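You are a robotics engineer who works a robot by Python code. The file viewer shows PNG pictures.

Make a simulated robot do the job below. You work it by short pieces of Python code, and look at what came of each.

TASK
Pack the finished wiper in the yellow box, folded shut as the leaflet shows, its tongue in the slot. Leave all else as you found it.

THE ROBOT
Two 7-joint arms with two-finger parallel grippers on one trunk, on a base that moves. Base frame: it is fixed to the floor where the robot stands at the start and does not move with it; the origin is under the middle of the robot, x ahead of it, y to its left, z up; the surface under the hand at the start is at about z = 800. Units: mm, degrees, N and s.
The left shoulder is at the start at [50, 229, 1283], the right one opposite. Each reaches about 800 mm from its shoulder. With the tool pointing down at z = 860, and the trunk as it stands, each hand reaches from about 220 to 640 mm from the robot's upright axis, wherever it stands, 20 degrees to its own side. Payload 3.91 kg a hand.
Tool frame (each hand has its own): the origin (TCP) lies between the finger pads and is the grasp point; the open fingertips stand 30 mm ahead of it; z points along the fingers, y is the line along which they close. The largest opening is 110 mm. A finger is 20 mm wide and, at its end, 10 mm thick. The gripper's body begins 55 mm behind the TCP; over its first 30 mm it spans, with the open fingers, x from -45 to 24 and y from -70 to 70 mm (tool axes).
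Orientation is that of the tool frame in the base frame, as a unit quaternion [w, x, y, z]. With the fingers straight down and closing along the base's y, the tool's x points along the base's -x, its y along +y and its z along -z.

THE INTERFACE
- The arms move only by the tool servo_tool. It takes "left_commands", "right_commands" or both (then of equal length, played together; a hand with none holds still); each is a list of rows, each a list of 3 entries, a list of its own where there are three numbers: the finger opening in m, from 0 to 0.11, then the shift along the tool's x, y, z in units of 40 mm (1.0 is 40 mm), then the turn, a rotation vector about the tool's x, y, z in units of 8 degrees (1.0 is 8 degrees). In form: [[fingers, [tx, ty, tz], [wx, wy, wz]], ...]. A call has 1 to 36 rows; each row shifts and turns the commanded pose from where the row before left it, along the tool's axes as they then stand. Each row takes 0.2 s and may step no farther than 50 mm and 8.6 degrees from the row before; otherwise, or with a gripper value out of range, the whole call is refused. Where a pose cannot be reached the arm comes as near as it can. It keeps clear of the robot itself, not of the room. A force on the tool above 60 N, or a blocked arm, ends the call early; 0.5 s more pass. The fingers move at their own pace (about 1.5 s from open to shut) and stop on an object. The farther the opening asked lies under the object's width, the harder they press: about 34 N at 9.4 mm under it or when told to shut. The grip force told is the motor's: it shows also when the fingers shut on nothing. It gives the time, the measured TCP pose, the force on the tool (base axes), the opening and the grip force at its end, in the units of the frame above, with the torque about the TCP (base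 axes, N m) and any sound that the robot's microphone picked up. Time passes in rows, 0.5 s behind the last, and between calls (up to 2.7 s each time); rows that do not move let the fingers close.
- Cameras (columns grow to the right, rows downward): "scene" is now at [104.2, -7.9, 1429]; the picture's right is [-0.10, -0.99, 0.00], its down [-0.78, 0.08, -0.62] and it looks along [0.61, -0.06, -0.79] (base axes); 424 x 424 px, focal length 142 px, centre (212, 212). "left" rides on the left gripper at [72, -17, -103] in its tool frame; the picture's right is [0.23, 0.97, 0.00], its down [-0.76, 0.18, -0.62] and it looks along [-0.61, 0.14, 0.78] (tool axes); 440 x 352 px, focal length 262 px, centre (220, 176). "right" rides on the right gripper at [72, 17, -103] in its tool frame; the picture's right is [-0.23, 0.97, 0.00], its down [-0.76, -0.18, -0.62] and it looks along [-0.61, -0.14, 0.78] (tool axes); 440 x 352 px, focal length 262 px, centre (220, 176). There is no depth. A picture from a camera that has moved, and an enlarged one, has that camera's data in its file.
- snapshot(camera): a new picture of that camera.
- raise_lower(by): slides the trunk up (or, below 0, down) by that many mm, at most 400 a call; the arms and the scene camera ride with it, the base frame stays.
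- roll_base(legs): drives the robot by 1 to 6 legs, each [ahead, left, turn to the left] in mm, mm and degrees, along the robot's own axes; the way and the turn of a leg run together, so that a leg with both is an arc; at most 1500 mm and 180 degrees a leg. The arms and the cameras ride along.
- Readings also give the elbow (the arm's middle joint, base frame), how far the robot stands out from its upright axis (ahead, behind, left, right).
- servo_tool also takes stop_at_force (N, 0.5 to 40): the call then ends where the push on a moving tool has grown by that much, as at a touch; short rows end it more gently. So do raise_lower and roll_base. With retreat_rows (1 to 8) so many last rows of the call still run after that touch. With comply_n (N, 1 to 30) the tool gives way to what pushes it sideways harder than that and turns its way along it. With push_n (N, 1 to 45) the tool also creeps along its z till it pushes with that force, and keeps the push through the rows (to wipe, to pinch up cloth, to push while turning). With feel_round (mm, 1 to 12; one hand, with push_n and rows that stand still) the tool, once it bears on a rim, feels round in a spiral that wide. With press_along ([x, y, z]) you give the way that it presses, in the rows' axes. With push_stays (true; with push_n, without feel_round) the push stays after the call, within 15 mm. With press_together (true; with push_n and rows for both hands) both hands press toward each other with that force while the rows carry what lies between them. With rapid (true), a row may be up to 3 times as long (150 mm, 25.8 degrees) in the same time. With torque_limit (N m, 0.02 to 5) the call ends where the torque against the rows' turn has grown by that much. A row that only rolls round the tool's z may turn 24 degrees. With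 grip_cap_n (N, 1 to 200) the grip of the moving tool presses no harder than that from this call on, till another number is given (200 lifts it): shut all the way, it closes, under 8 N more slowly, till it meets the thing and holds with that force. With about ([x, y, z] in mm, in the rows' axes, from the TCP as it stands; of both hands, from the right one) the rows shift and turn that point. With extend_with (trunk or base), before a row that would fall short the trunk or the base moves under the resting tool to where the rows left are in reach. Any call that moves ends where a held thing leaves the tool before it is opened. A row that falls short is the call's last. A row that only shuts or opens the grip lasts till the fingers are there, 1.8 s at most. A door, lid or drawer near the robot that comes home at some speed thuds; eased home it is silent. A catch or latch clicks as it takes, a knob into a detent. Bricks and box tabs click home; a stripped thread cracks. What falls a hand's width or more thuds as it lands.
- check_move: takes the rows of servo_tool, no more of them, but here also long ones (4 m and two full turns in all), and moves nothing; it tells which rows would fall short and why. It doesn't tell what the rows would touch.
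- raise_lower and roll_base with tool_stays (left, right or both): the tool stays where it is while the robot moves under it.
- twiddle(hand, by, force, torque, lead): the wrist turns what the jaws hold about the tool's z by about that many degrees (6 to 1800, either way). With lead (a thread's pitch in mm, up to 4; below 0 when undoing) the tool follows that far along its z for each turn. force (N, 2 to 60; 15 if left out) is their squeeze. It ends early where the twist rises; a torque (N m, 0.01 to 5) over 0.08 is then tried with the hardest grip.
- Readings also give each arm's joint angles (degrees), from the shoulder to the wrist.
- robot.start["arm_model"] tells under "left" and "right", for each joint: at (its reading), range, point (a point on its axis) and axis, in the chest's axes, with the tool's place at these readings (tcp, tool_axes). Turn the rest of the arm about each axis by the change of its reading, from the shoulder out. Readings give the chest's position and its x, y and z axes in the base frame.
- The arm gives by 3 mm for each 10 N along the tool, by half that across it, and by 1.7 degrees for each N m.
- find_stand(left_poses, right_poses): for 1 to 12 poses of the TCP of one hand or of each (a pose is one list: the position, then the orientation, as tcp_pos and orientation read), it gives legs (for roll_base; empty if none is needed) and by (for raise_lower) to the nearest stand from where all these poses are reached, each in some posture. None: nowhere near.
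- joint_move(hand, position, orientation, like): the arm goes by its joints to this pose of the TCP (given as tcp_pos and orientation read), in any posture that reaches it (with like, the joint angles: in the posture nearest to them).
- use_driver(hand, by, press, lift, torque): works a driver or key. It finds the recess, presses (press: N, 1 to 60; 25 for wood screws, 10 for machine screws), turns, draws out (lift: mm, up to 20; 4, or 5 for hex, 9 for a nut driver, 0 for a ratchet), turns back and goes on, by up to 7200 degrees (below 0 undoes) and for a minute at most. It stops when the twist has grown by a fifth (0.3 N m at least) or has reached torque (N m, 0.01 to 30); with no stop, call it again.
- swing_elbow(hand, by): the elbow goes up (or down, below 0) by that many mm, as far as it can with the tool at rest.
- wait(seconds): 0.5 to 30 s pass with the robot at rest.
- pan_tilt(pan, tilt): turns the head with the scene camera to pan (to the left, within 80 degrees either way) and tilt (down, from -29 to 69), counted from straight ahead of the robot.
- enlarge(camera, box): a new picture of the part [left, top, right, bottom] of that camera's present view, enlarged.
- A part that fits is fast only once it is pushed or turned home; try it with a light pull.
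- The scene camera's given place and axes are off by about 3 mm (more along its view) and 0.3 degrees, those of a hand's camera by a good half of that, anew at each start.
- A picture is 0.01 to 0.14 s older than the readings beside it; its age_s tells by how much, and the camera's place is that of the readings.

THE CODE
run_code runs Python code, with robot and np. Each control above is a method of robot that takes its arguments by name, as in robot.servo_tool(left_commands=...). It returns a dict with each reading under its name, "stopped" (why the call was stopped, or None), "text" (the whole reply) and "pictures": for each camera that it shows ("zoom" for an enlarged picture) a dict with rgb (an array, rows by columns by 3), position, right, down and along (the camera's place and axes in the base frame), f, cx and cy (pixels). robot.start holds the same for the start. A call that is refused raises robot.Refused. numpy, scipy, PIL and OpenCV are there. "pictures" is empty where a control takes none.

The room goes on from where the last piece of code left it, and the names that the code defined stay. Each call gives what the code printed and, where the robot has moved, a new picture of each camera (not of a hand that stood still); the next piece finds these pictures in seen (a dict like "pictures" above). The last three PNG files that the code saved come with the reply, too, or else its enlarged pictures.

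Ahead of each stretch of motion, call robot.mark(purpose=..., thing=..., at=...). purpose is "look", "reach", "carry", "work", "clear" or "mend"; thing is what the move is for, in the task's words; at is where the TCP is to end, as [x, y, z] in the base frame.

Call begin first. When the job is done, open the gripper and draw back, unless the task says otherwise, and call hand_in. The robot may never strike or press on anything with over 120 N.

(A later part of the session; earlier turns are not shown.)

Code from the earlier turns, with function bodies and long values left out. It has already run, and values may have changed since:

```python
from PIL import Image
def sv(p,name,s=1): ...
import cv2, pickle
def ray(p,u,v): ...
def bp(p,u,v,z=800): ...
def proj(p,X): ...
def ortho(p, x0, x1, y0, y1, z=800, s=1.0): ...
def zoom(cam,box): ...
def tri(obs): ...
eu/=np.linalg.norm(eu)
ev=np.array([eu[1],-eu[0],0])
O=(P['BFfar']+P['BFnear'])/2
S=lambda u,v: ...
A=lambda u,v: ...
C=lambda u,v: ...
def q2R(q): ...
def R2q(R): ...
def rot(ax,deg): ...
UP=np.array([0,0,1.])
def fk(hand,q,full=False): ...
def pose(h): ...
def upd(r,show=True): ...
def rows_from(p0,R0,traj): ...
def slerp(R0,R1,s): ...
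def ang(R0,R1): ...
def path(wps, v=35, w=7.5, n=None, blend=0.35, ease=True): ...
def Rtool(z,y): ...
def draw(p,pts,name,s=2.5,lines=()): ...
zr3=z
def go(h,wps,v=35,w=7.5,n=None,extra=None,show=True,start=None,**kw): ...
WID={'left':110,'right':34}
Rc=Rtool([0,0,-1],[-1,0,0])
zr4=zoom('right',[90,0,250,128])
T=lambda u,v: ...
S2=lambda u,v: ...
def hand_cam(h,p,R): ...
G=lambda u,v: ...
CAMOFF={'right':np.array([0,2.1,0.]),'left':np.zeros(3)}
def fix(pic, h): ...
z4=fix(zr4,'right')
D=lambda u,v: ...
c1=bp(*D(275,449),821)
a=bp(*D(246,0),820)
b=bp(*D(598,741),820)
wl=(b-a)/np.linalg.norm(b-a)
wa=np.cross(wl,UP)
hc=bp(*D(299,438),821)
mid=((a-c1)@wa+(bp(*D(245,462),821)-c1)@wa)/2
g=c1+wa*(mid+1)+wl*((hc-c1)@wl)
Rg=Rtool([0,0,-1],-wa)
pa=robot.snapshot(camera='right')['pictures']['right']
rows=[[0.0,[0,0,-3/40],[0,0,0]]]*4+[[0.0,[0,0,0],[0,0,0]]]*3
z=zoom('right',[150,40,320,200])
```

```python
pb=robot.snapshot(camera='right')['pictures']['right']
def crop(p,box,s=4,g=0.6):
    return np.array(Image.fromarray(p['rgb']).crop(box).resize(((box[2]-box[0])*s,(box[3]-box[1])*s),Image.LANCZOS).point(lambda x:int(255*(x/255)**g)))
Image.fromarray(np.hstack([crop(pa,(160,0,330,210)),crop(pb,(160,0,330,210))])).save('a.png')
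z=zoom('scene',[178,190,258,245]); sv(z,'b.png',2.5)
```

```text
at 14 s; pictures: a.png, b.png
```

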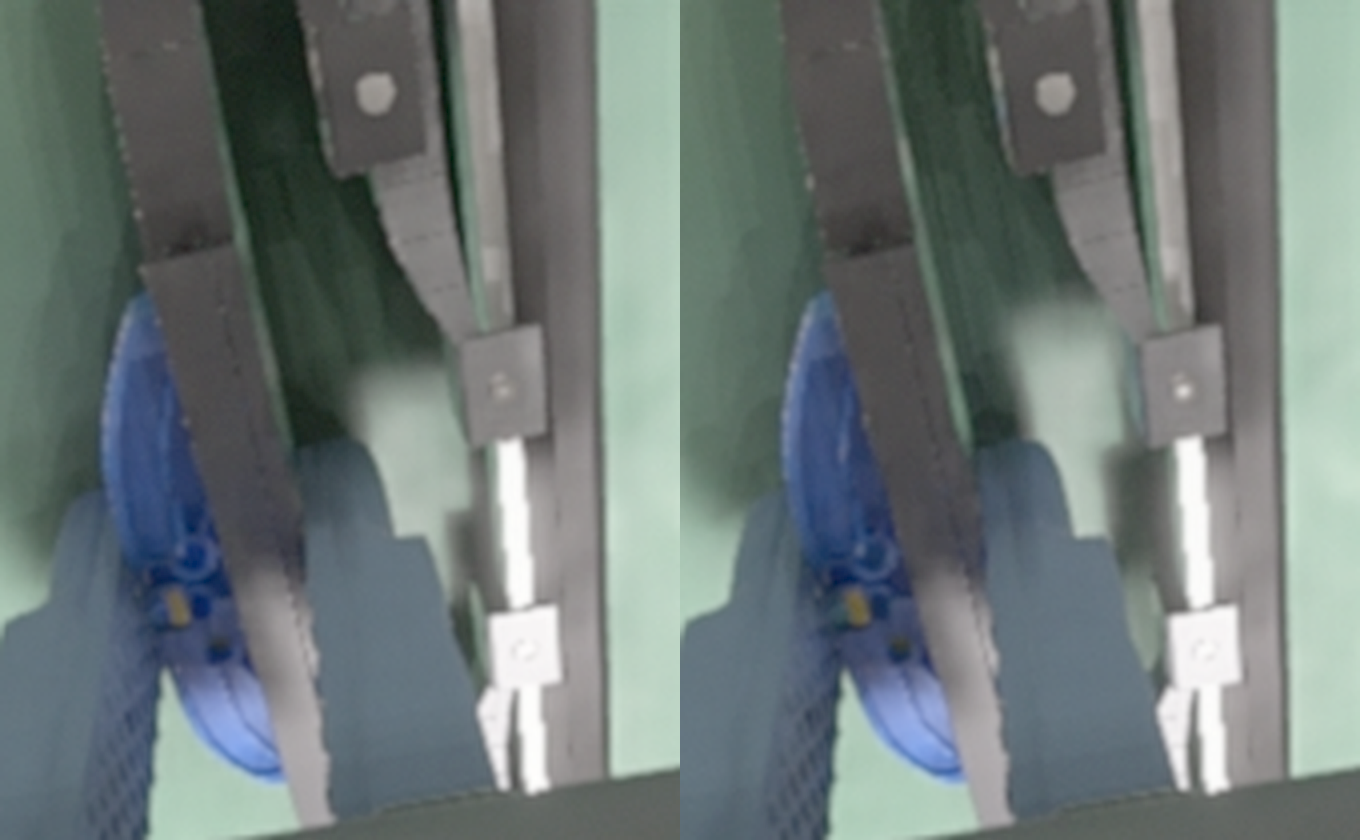

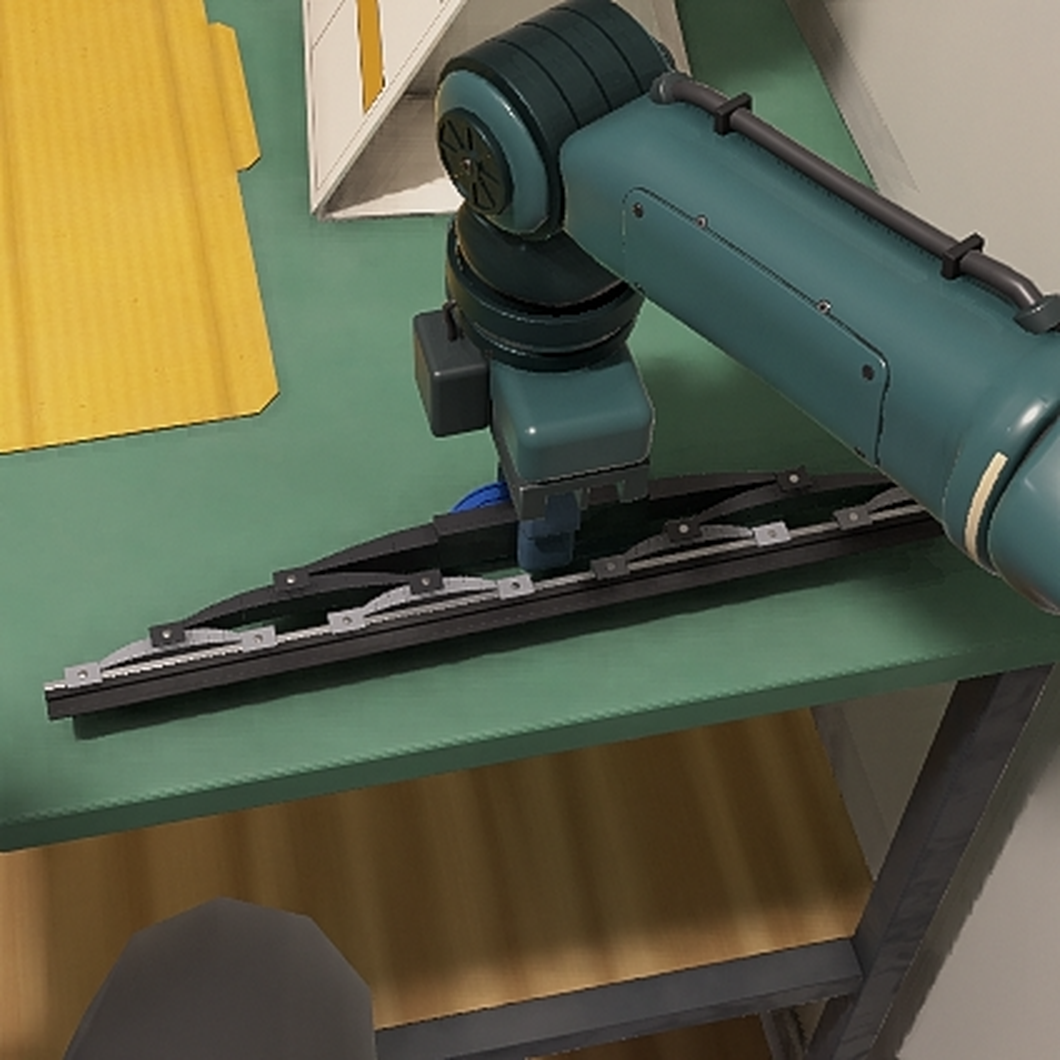

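```python
p,R=pose('right')
robot.mark(purpose="carry",thing="wiper",at=[480,-50,890])
r=go('right',[(p+[0,3,25],R,0),(np.array([480,-50,890.]),Rc,0)],v=14)
print(r['right_elbow'],r['stands out'])
pb=robot.snapshot(camera='right')['pictures']['right']
Image.fromarray(np.hstack([crop(pa,(160,0,330,210)),crop(pb,(160,0,330,210))])).save('a.png')
```

```text
t 16.7 stopped: None
  left [372.5, 240.9, 1001.4] F [0.2, 0.0, 0.4] M [0.02, -0.02, -0.01] w 110.0 g 0.1 q [49.2, 57.6, -60.6, 120.9, 69.1, -95.0, 56.9]
  right [480.0, -48.7, 890.6] F [-0.6, 0.4, -1.7] M [0.03, -0.04, 0.03] w 21.8 g 34.3 q [40.3, 7.2, -49.9, 75.2, 33.9, -98.0, -44.9]
  | right joints allow a turn about the tool's z of: [150.0, -140.0]
[260.2, -251.4, 1055.8] [535.0, 295.0, 551.0, 324.0]
at 17 s; pictures: scene, right, a.png
```

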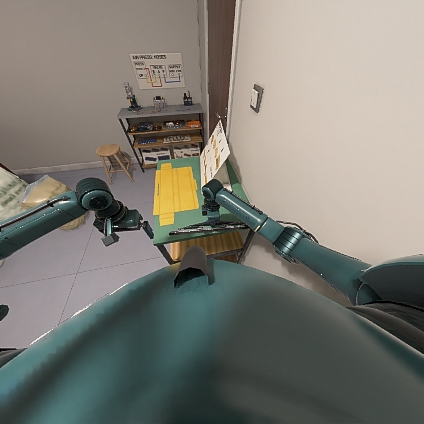

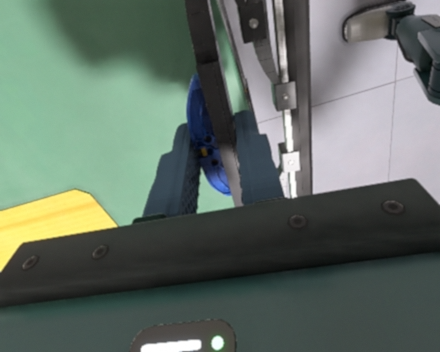

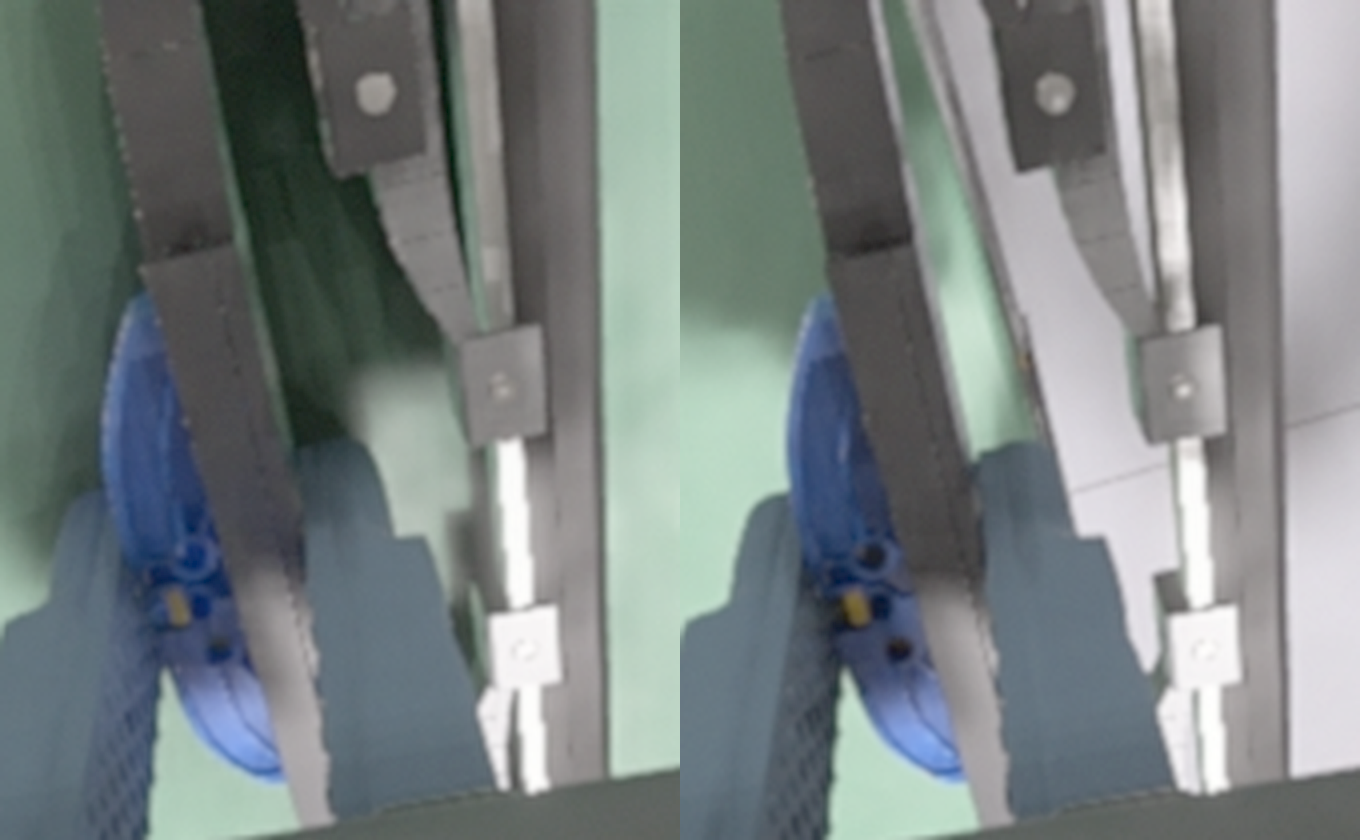

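```python
ps=robot.snapshot(camera='scene')['pictures']['scene']
o=ortho(ps,-600,1800,-500,1900,0,0.4)
o=o.copy()
def px(x,y): return (int((1900-y)*0.4),int((1800-x)*0.4))
for x,y in [(0,0),(0,250),(100,520),(394,637),(780,640)]: cv2.circle(o,px(x,y),int(300*0.4),(255,0,0),1)
Image.fromarray(o).save('a.png')
z=zoom('scene',[0,240,120,360]); sv(z,'b.png',1.5)
```

```text
at 17 s; pictures: a.png, b.png
```

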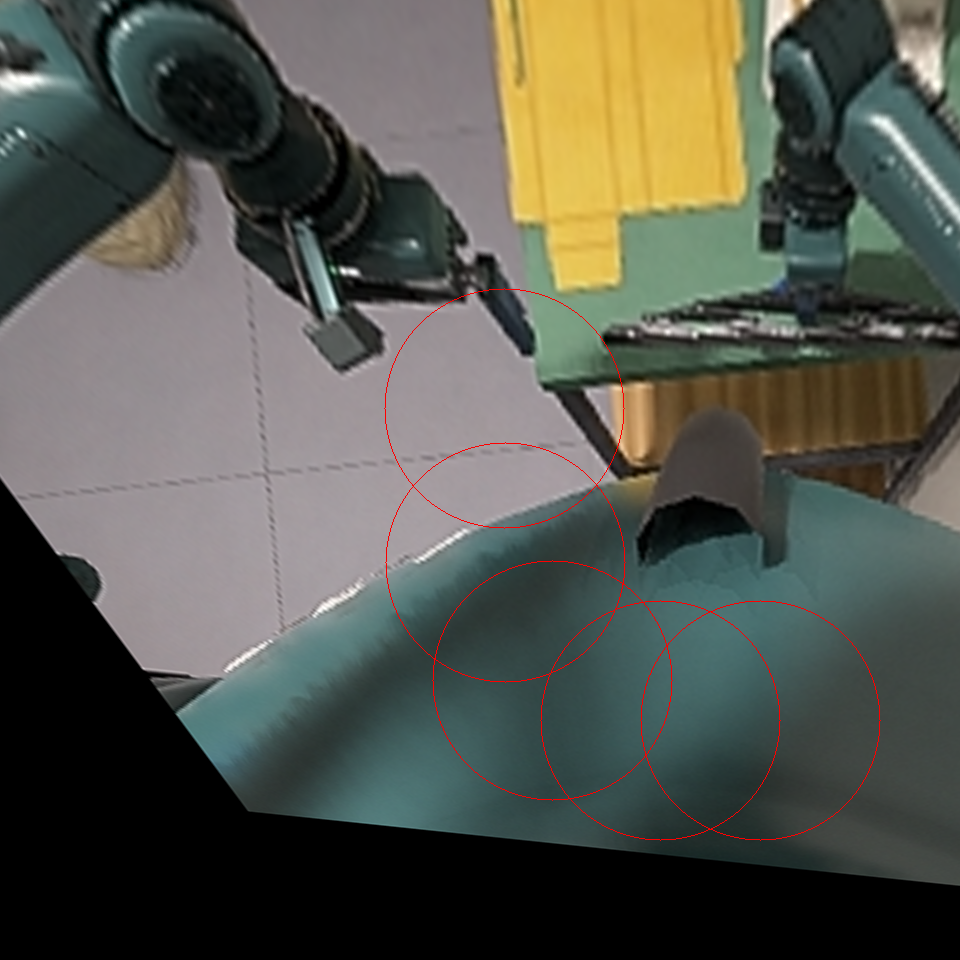

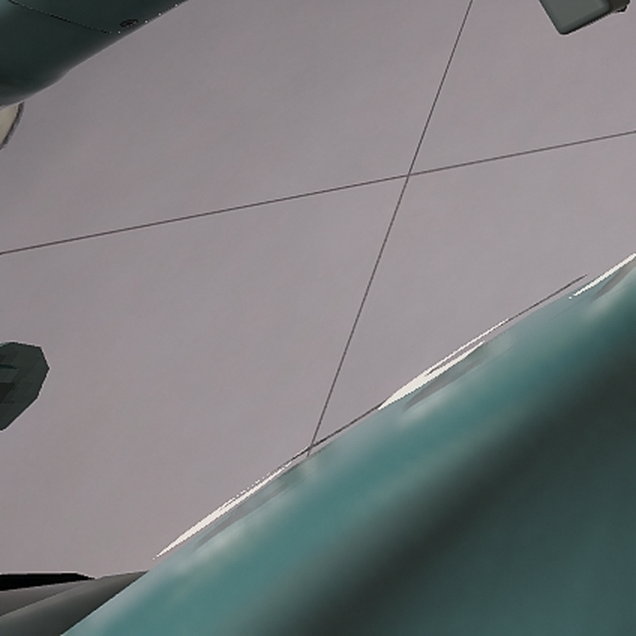

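```python
robot.mark(purpose="look",thing="way round the table",at=[480,-50,890])
r=upd(robot.pan_tilt(pan=65,tilt=45),False)
```

```text
at 19 s; pictures: scene
```

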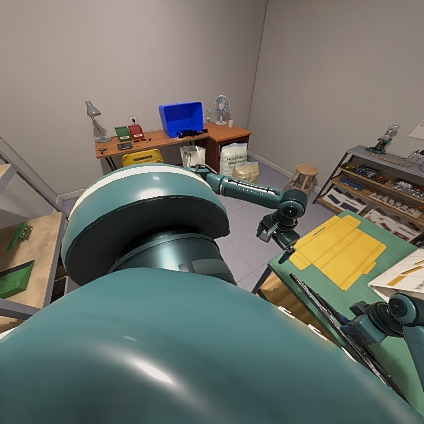

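```python
ps=seen['scene']; print(ps['position'],ps['along'])
z=zoom('scene',[0,130,190,330]); sv(z,'a.png',2.4)
for q in [(62,212),(45,312),(0,140),(0,228),(18,168),(30,318)]:
    print(q,[bp(ps,*q,z=h)[:2].round(0) for h in (400,700,900,1100,1300)])
for q in [(57,197),(235,190),(250,183),(140,170),(195,170)]: print(q,bp(ps,*q,z=0).round(0), bp(ps,*q,z=700).round(0))
```

```text
[  63.8   73.7 1438.5] [ 0.2996  0.6414 -0.7063]
(62, 212) [array([-900., 1673.]), array([-622., 1211.]), array([-436.,  903.]), array([-250.,  595.]), array([-65., 287.])]
(45, 312) [array([-776.,  668.]), array([-534.,  496.]), array([-372.,  382.]), array([-210.,  267.]), array([-48., 153.])]
(0, 140) [array([-2619.,  4836.]), array([-1844.,  3460.]), array([-1327.,  2543.]), array([-811., 1626.]), array([-294.,  709.])]
(0, 228) [array([-1369.,  1660.]), array([-955., 1202.]), array([-679.,  896.]), array([-403.,  591.]), array([-127.,  285.])]
(18, 168) [array([-1733.,  3092.]), array([-1214.,  2220.]), array([-868., 1639.]), array([-522., 1058.]), array([-176.,  476.])]
(30, 318) [array([-847.,  668.]), array([-584.,  496.]), array([-409.,  382.]), array([-233.,  267.]), array([-58., 153.])]
(57, 197) [-1430.  2738.     0.] [-703. 1442.  700.]
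(235, 190) [1250. 1693.    0.] [673. 905. 700.]
(250, 183) [1606. 1760.    0.] [855. 939. 700.]
(140, 170) [-140. 3095.    0.] [ -41. 1625.  700.]
(195, 170) [ 873. 2621.    0.] [ 479. 1382.  700.]
at 19 s; pictures: a.png
```

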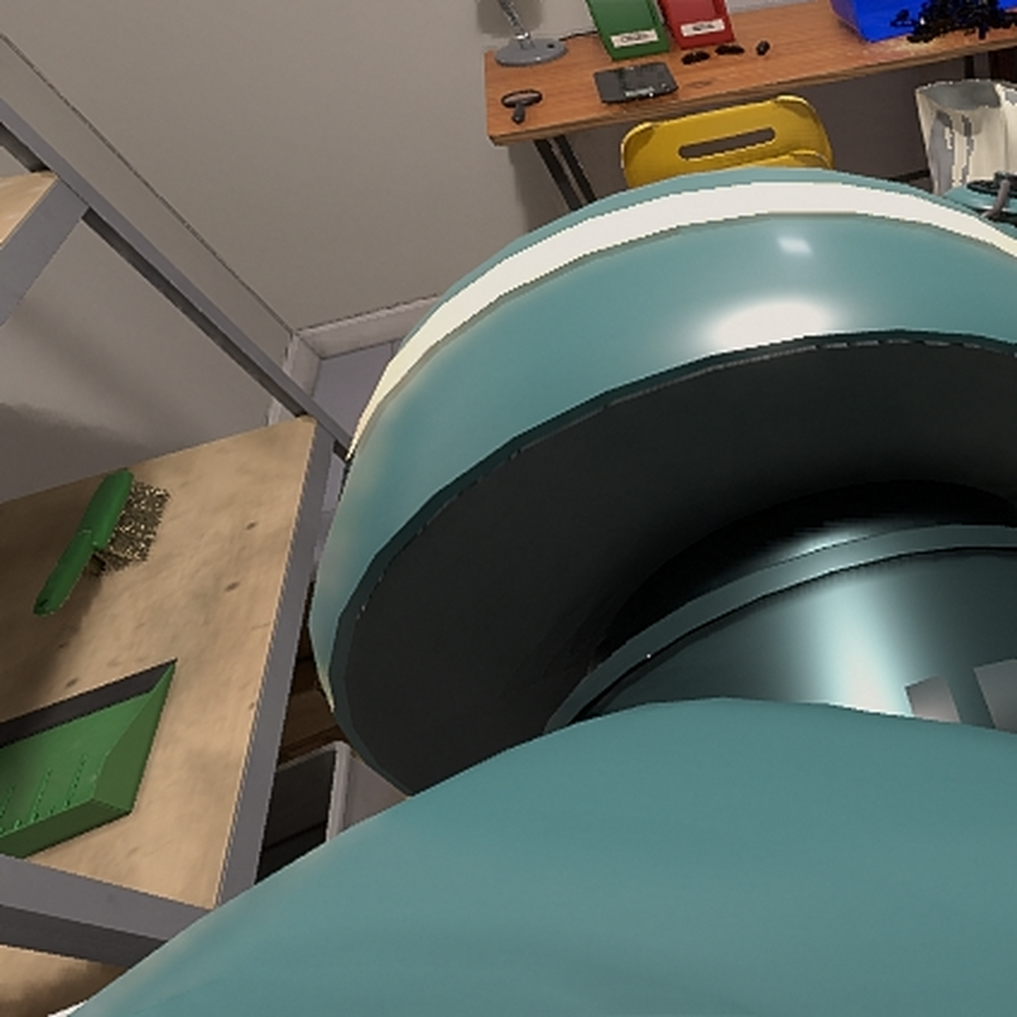

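```python
robot.mark(purpose="carry",thing="wiper",at=[772,180,890])
r=upd(robot.pan_tilt(pan=0,tilt=52),False)
r=upd(robot.roll_base(legs=[[40,260,0],[0,589,-84.4],[33,371,0]]))
print(r['robot x, y, heading'],r['stands out'],r['chest position'],r['chest axes'])
```

```text
t 31.9 stopped: None
  left [1047.4, 308.4, 1001.9] F [0.0, -0.2, 0.4] M [-0.01, 0.01, 0.0] w 110.0 g 0.1 q [49.2, 57.6, -60.5, 120.9, 69.1, -95.0, 56.9]
  right [769.7, 173.9, 889.6] F [-0.1, 0.1, -1.1] M [0.0, -0.02, -0.01] w 21.8 g 34.5 q [40.3, 7.1, -50.0, 75.0, 33.9, -97.9, -45.0]
  | cut short: leg 2
[768.5, 655.8, -84.5] [535.0, 295.0, 550.0, 324.0] [771.8, 656.7, 1282.4] [[0.0945, -0.9955, 0.0001], [0.9955, 0.0945, 0.0007], [-0.0007, 0.0001, 1.0]]
at 32 s; pictures: scene, right, left
```

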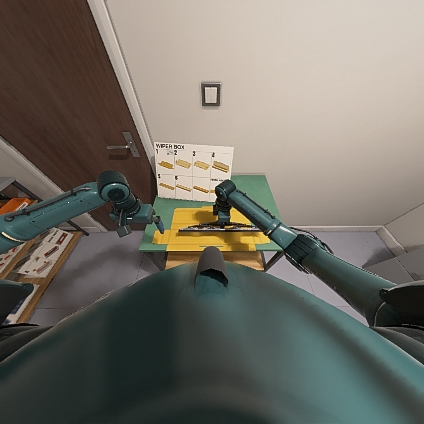

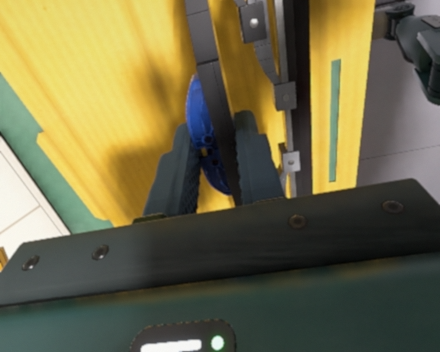

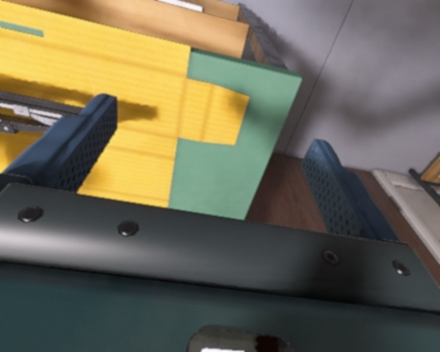

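```python
print(r['text'])
z=zoom('scene',[152,136,222,206]); sv(z,'a.png',3)
z=zoom('scene',[170,136,240,206]); sv(z,'b.png',3)
z=zoom('scene',[135,170,290,270]); sv(z,'c.png',3); zc=z
```

```text
time_s: 31.9
left_tcp_pos: [1047.4, 308.4, 1001.9]
left_orientation: [0.0, 0.672, 0.74, 0.0]
left_ft_force: [0.0, -0.2, 0.4]
left_moment: [-0.01, 0.01, 0.0]
left_width: 110.0
left_grasp_force: 0.1
left_joint angles: [49.2, 57.6, -60.5, 120.9, 69.1, -95.0, 56.9]
left_elbow: [1268.4, 510.3, 1171.6]
right_tcp_pos: [769.7, 173.9, 889.6]
right_orientation: [-0.001, -0.048, 0.999, 0.0]
right_ft_force: [-0.1, 0.1, -1.1]
right_moment: [0.0, -0.02, -0.01]
right_width: 21.8
right_grasp_force: 34.5
right_joint angles: [40.3, 7.1, -50.0, 75.0, 33.9, -97.9, -45.0]
right_elbow: [546.4, 375.4, 1056.6]
trunk travel left (down, up): [-503.0, 0.0]
robot x, y, heading: [768.5, 655.8, -84.5]
stands out: [535.0, 295.0, 550.0, 324.0]
chest position: [771.8, 656.7, 1282.4]
chest axes: [[0.0945, -0.9955, 0.0001], [0.9955, 0.0945, 0.0007], [-0.0007, 0.0001, 1.0]]
head pan, tilt: [-0.1, 51.9]
cut short: leg 2
at 32 s; pictures: a.png, b.png, c.png
```

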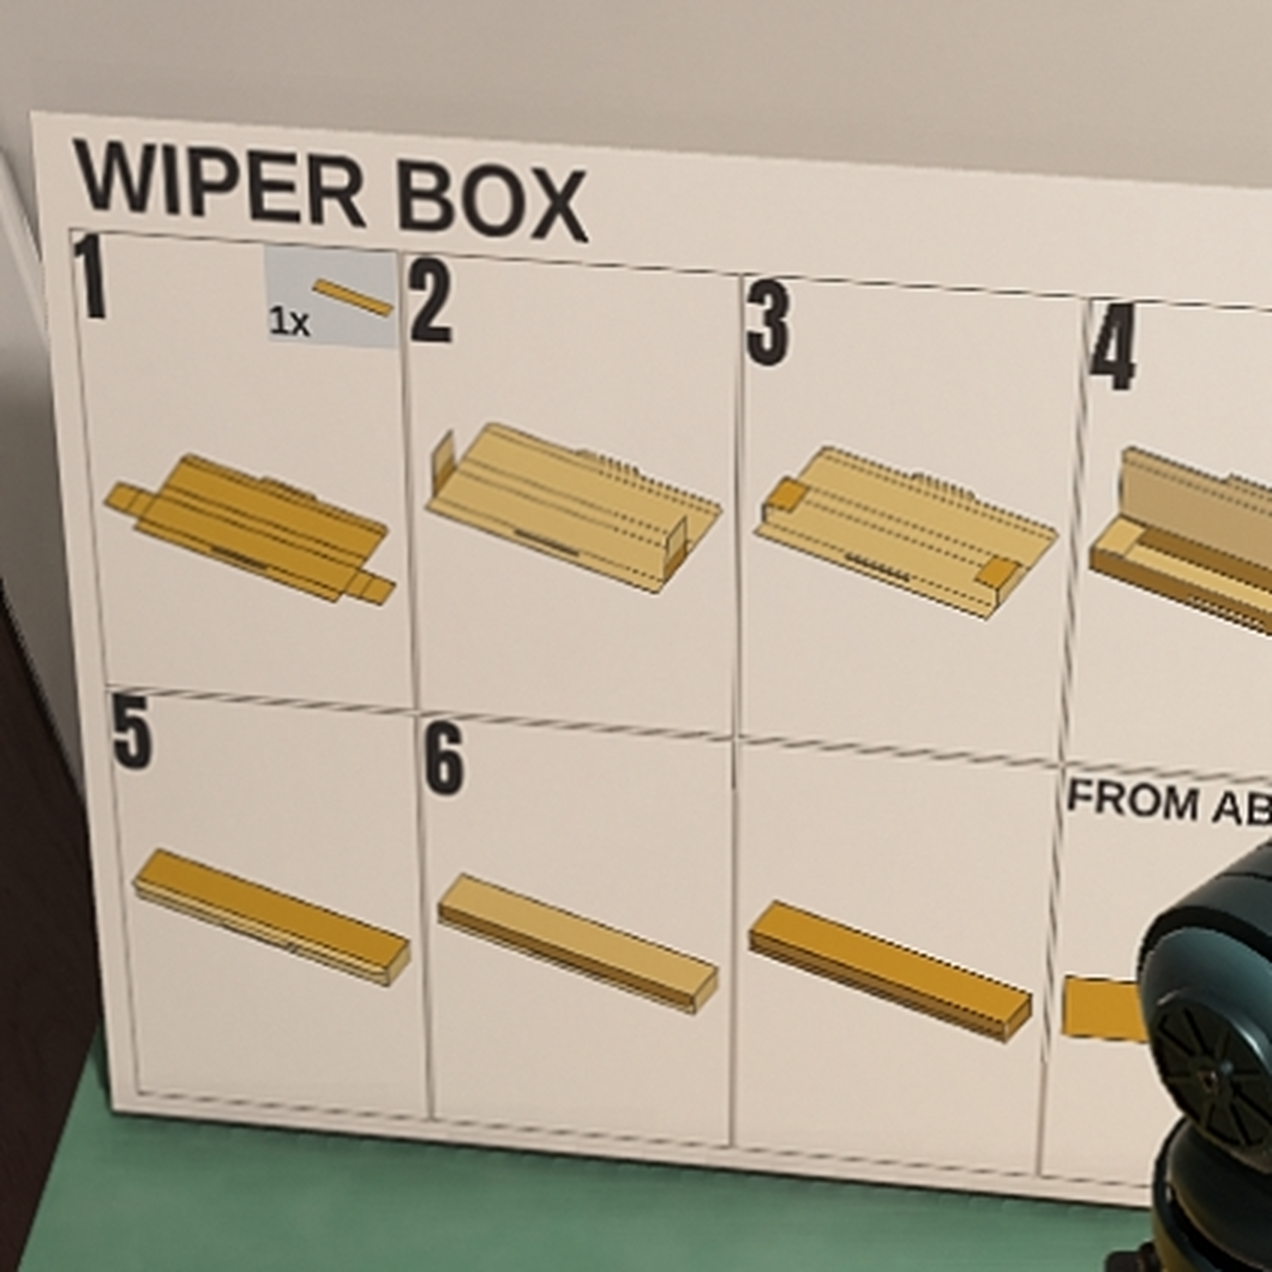

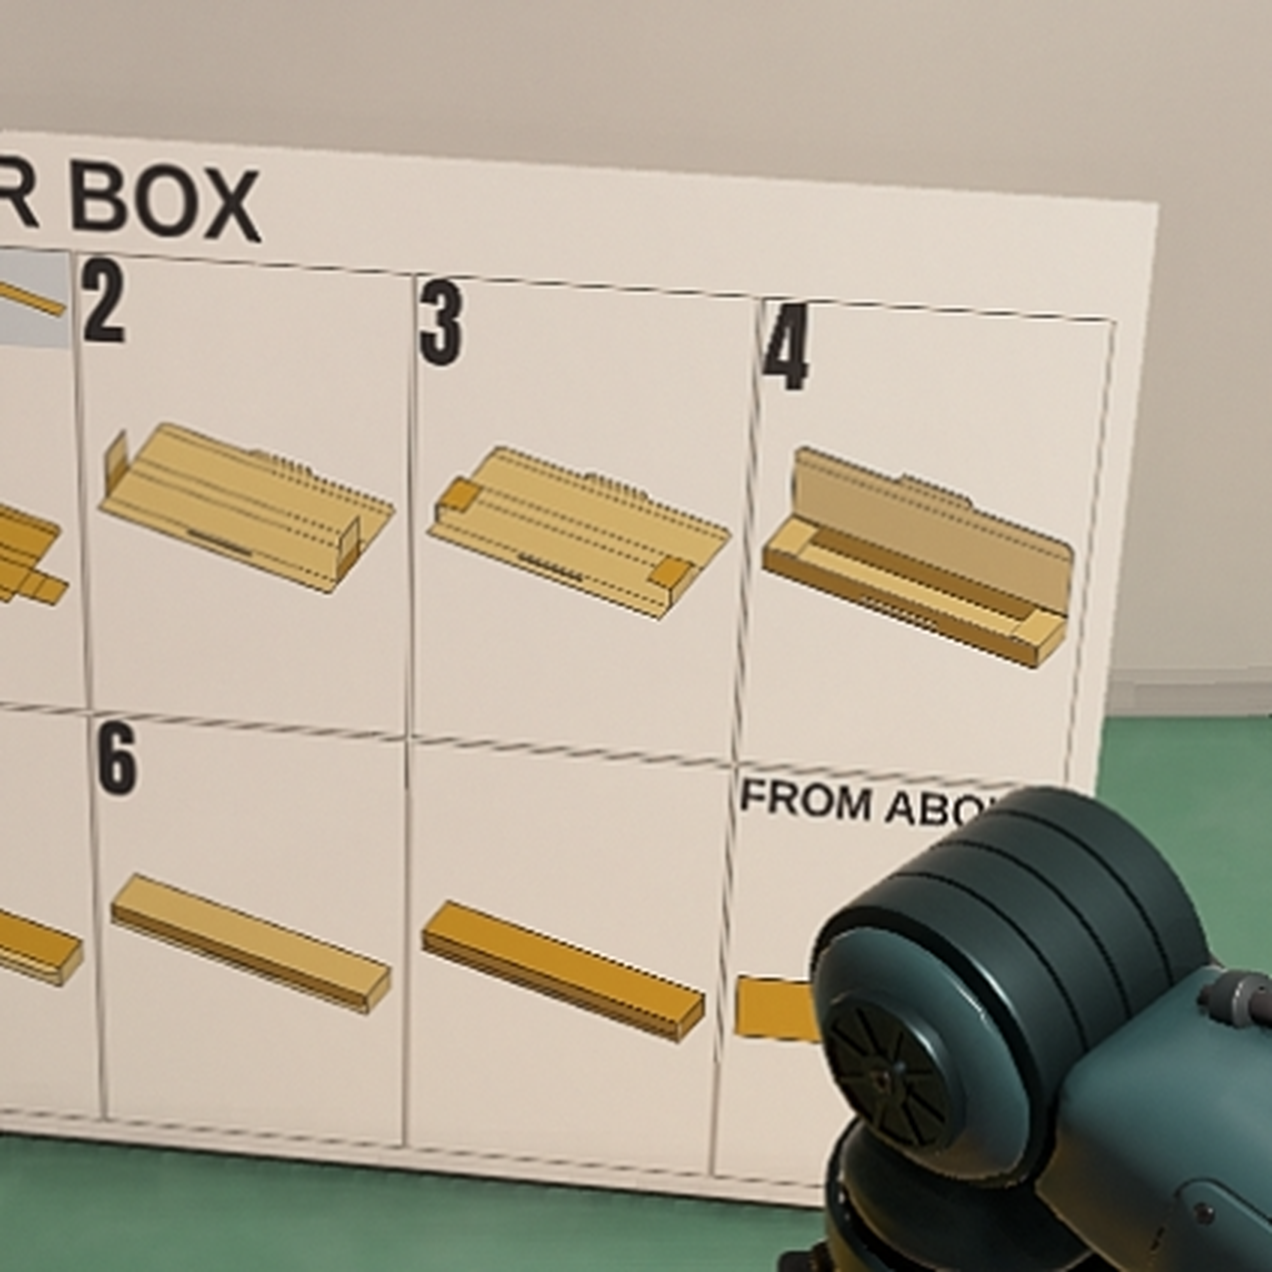

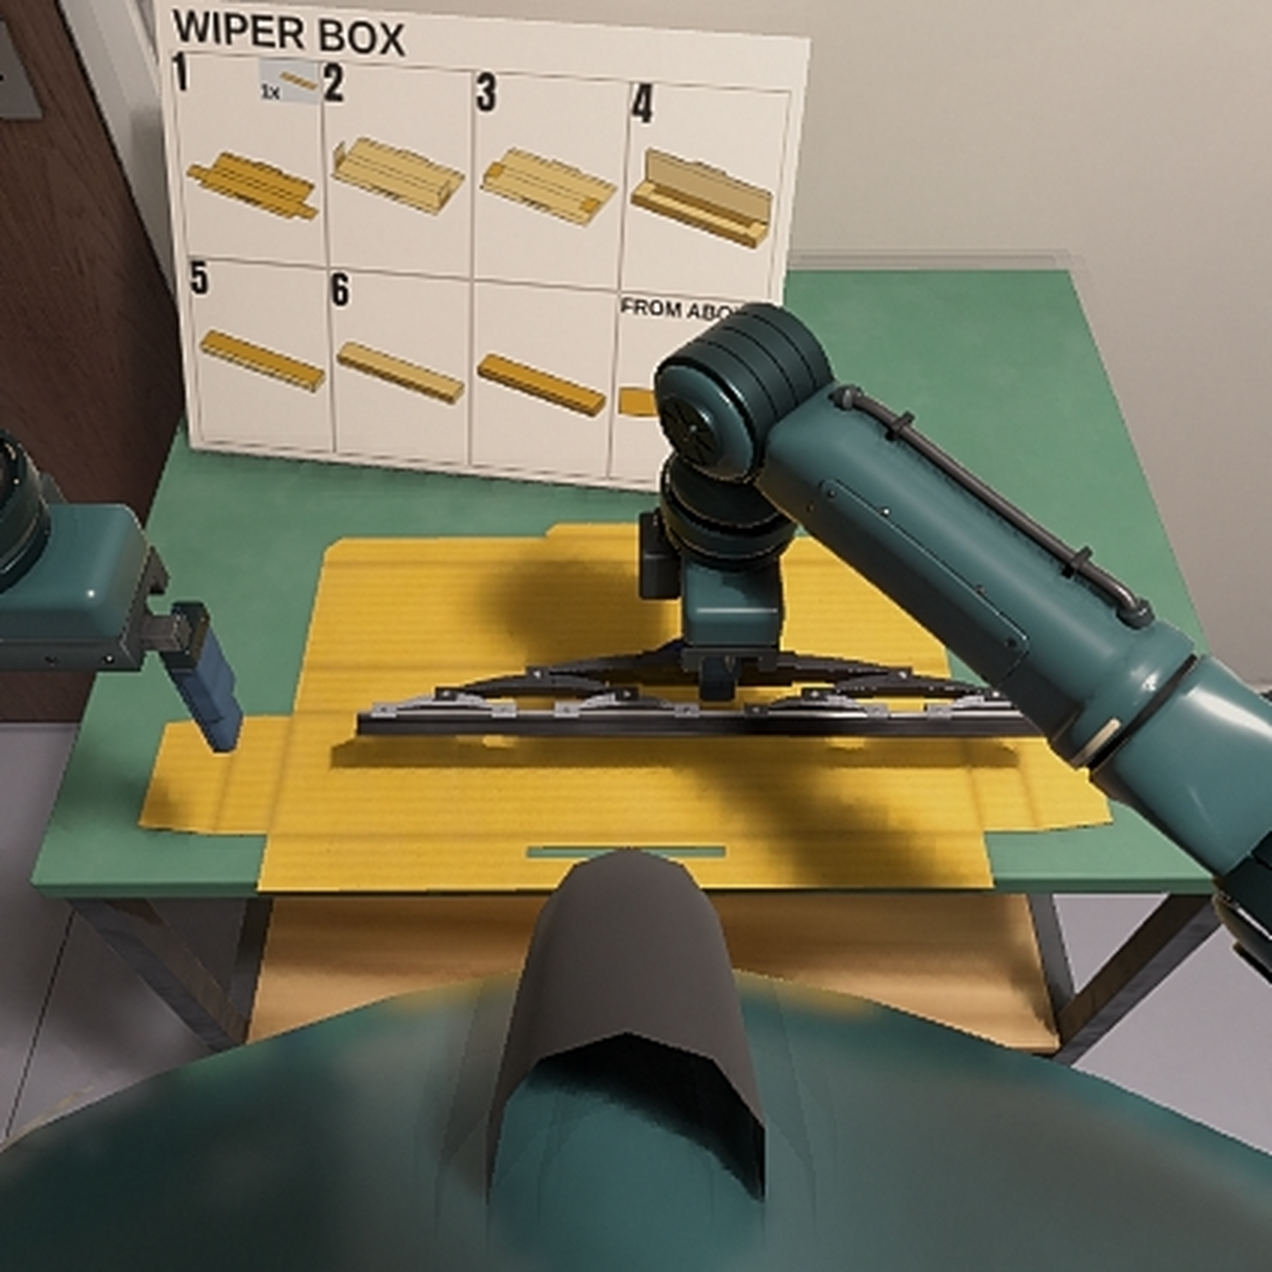

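```python
zl1=zoom('left',[160,30,320,158]); sv(zl1,'a.png',2.6)
zr5=zoom('right',[260,40,440,184]); sv(zr5,'b.png',2.6)
zl2=zoom('left',[40,70,340,200]); 
p,R=pose('left'); pts=[p+R@np.array([sx,sy,30]) for sx in(-10,10) for sy in(-55,55)]
draw(zl2,pts,'c.png',3)
Cc=lambda u,v:(zc,u/3,v/3)
for n,q in {'F_L':(258,891),'F_R':(993,887),'BF_L':(269,833),'BF_R':(983,831),'BK_L':(291,715),'DLf':(139,827),'DLb':(166,722),'DRf':(1112,823),'S1':(527,847),'S2':(725,846),'PL':(325,552),'PL2':(342,539),'tabL':(33,884),'leafL':(190,448),'leaf2':(655,490)}.items():
    X=bp(*Cc(*q),801.5); print(n,X.round(1),round((X-O)@eu,1),round((X-O)@ev,1))
```

```text
F_L [1014.9  311.   801.5] 206.0 -39.2
F_R [603.6 270.5 801.5] -207.3 -39.0
BF_L [1018.7  276.   801.5] 206.4 -4.0
BF_R [606.1 236.5 801.5] -208.1 -4.9
BK_L [1027.5  197.2  801.5] 207.5 75.3
DLf [1095.2  279.3  801.5] 282.8 0.2
DLb [1103.3  209.3  801.5] 284.1 70.7
DRf [530.7 224.4 801.5] -284.3 -0.3
S1 [868.3 270.8 801.5] 56.2 -13.5
S2 [754.8 259.7 801.5] -57.8 -13.5
PL [1039.6   67.4  801.5] 206.8 205.7
PL2 [1030.7   54.8  801.5] 196.8 217.3
tabL [1142.4  318.7  801.5] 333.7 -34.4
leafL [1164.8  -20.9  801.5] 322.9 305.8
leaf2 [817.1 -11.  801.5] -22.2 262.0
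at 32 s; pictures: a.png, b.png, c.png
```

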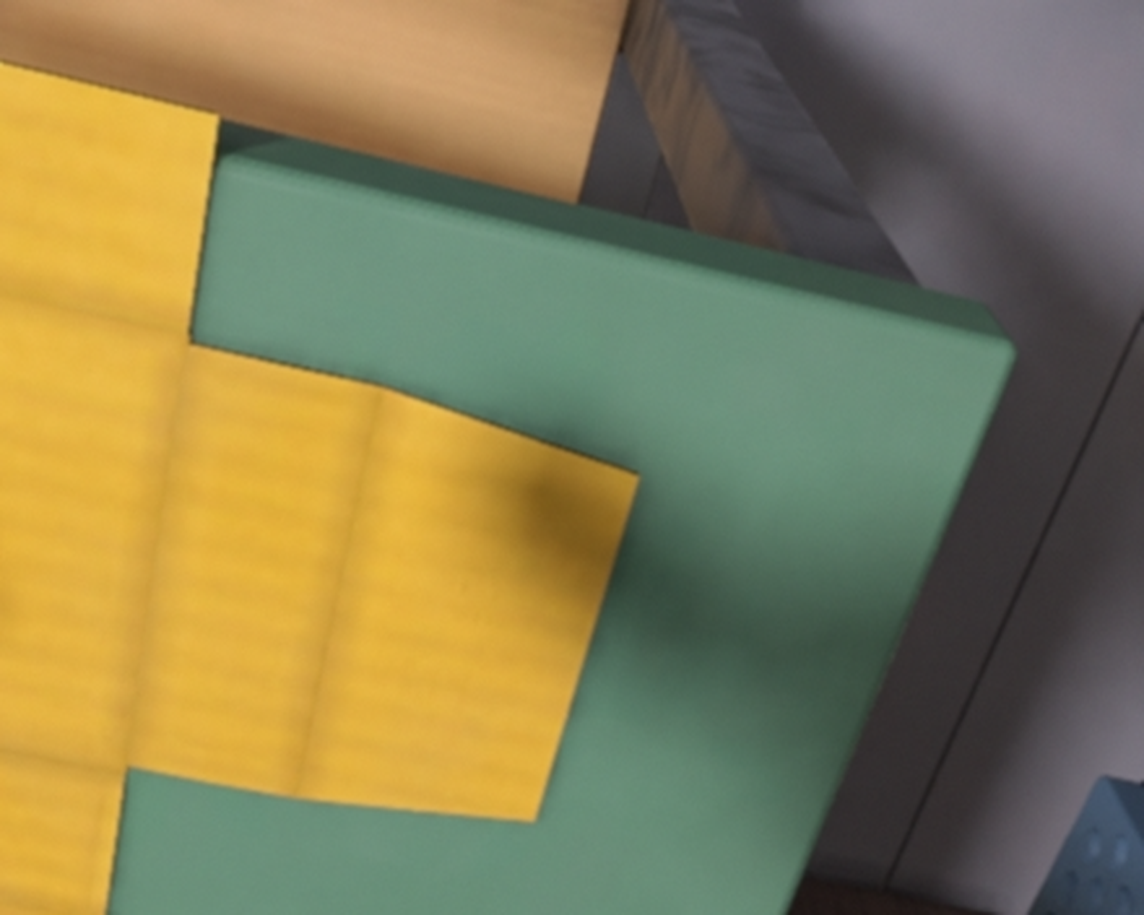

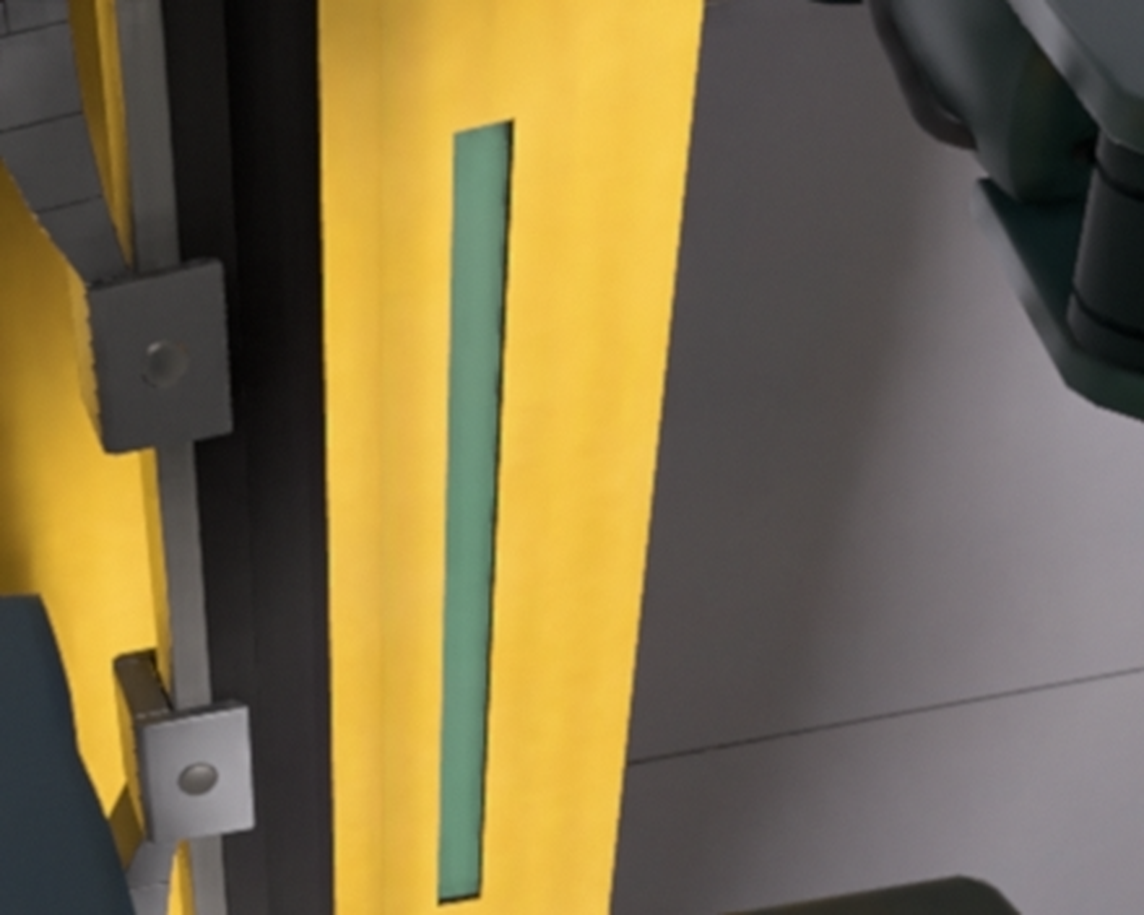

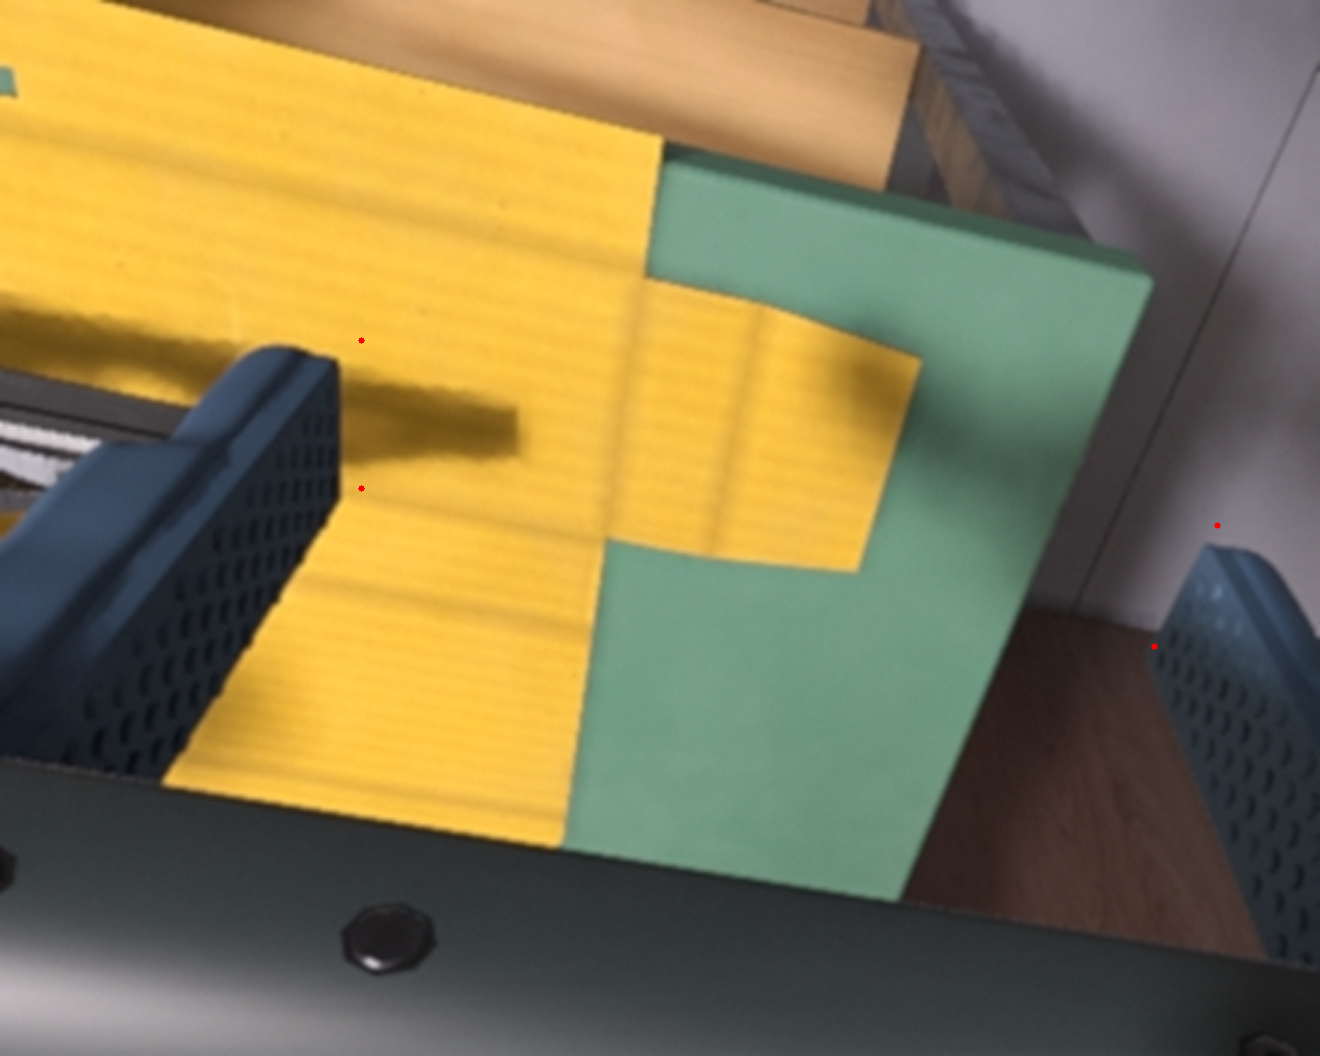

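```python
from scipy.optimize import least_squares
def calib(h,pic,p,R,obs,s,w):
    def res(x):
        CAMOFF[h]=x[:3]; q=fix(pic,h); out=[]
        for (sx,sy),uv in obs:
            out+=list(proj(q,p+R@np.array([sx*9.4,sy*(w/2+0.6),30]))*s-np.array(uv))
        return out+list(x[:3]*1.0)
    so=least_squares(res,np.zeros(3)); CAMOFF[h]=so.x; print(h,so.x.round(2),np.round(so.fun,1))
p,R=pose('left')
calib('left',zl2,p,R,[((1,-1),(338,362)),((-1,-1),(341,497)),((1,1),(1208,545)),((-1,1),(1148,655))],3,110)
Rg0=Rtool([0,0,-1],[-0.99432264,-0.10640714,0])
calib('right',zr3,np.array([548.3,-94.0,893.8]),Rg0,[((1,-1),(218,622)),((-1,-1),(283,805)),((1,1),(630,531))],2.4,33.7)
q=fix(zl1,'left')
for n,uv in {'F_L':(219,116),'BF_L':(190,344),'BK_L':(128,767),'Ef':(380,385),'Eb':(295,797),'Df':(639,476),'Db':(536,821),'tab':(1014,352),'tab2':(230,160)}.items():
    X=bp(q,uv[0]/2.6,uv[1]/2.6,801.5 if n[:3]!='tab' else 800); print(n,X.round(1),round((X-O)@eu,1),round((X-O)@ev,1))
q=fix(zr5,'right')
for n,uv in {'S_Rin':(455,133),'S_Rout':(514,120),'S_Lin':(439,905),'S_Lout':(481,897),'F1':(703,5),'F2':(611,910)}.items():
    X=bp(q,uv[0]/2.6,uv[1]/2.6,801.5); print(n,X.round(1),round((X-O)@eu,1),round((X-O)@ev,1))
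```

```text
left [1.59 1.46 1.73] [ 1.1 -2.6 -0.1  1.  -0.9 -0.3  0.1  2.1  1.6  1.5  1.7]
right [-2.31  1.74  1.17] [ 0.1 -0.4  0.9  0.3 -0.8  0.2 -2.3  1.7  1.2]
F_L [1016.6  307.4  801.5] 207.3 -35.4
BF_L [1020.6  273.6  801.5] 208.1 -1.4
BK_L [1028.5  195.   801.5] 208.3 77.6
Ef [1051.2  277.1  801.5] 238.9 -1.9
Eb [1059.5  198.7  801.5] 239.5 77.0
Df [1096.7  276.4  801.5] 284.1 3.2
Db [1104.1  208.1  801.5] 284.8 71.9
tab [1146.2  314.1  800. ] 337.0 -29.4
tab2 [1019.6  301.7  800. ] 209.8 -29.4
S_Rin [757.5 256.5 801.5] -55.5 -10.1
S_Rout [757.  262.7 801.5] -55.4 -16.2
S_Lin [869.  268.2 801.5] 56.6 -10.8
S_Lout [868.2 274.2 801.5] 56.5 -16.9
F1 [748.  280.4 801.5] -62.6 -34.8
F2 [873.4 293.8 801.5] 63.5 -35.9
at 32 s; pictures: none, as the robot has not moved
```

```python
O=O-1.3*ev+0.3*eu; O[2]=800
def B(u,v,z): return O+u*eu+v*ev+z*UP
def toB(X): return np.array([(X-O)@eu,(X-O)@ev,X[2]-800]).round(1)
p,R=pose('right'); print(toB(p),R.round(3))
pr=fix(robot.snapshot(camera='right')['pictures']['right'],'right')
zt=p[2]-30
for n,uv,h in [('hole',(210,151.5),19.5),('claw1',(160+(1183-680)/4,388/4),15.5),('claw2',(160+(1205-680)/4,650/4),15.5),('riv',(160+(1055-680)/4,93/4),17)]:
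    print(n,toB(bp(pr,*uv,zt+h)))
q=fix(zr5,'right')
for uv in [(319,5),(333,910)]: print('lip',toB(bp(q,uv[0]/2.6,uv[1]/2.6,zt+10)))
print('left end (scene)',toB(bp(*Cc(358,725),zt+11)),'finger (scene)',toB(bp(*Cc(718,698),zt)))
z=zoom('left',[0,80,100,160]); sv(z,'a.png',2)
```

```text
[-51.7  74.7  89.6] [[-0.995 -0.096 -0.002]
 [-0.096  0.995 -0.   ]
 [ 0.002  0.    -1.   ]]
hole [-51.4  76.5  79.1]
claw1 [-69.8  35.8  75.1]
claw2 [-31.8  35.7  75.1]
riv [-102.9   45.8   76.6]
lip [-89.8  22.9  69.6]
lip [-8.9 23.2 69.6]
left end (scene) [146.   28.4  70.6] finger (scene) [-53.9  51.5  59.6]
at 32 s; pictures: a.png
```

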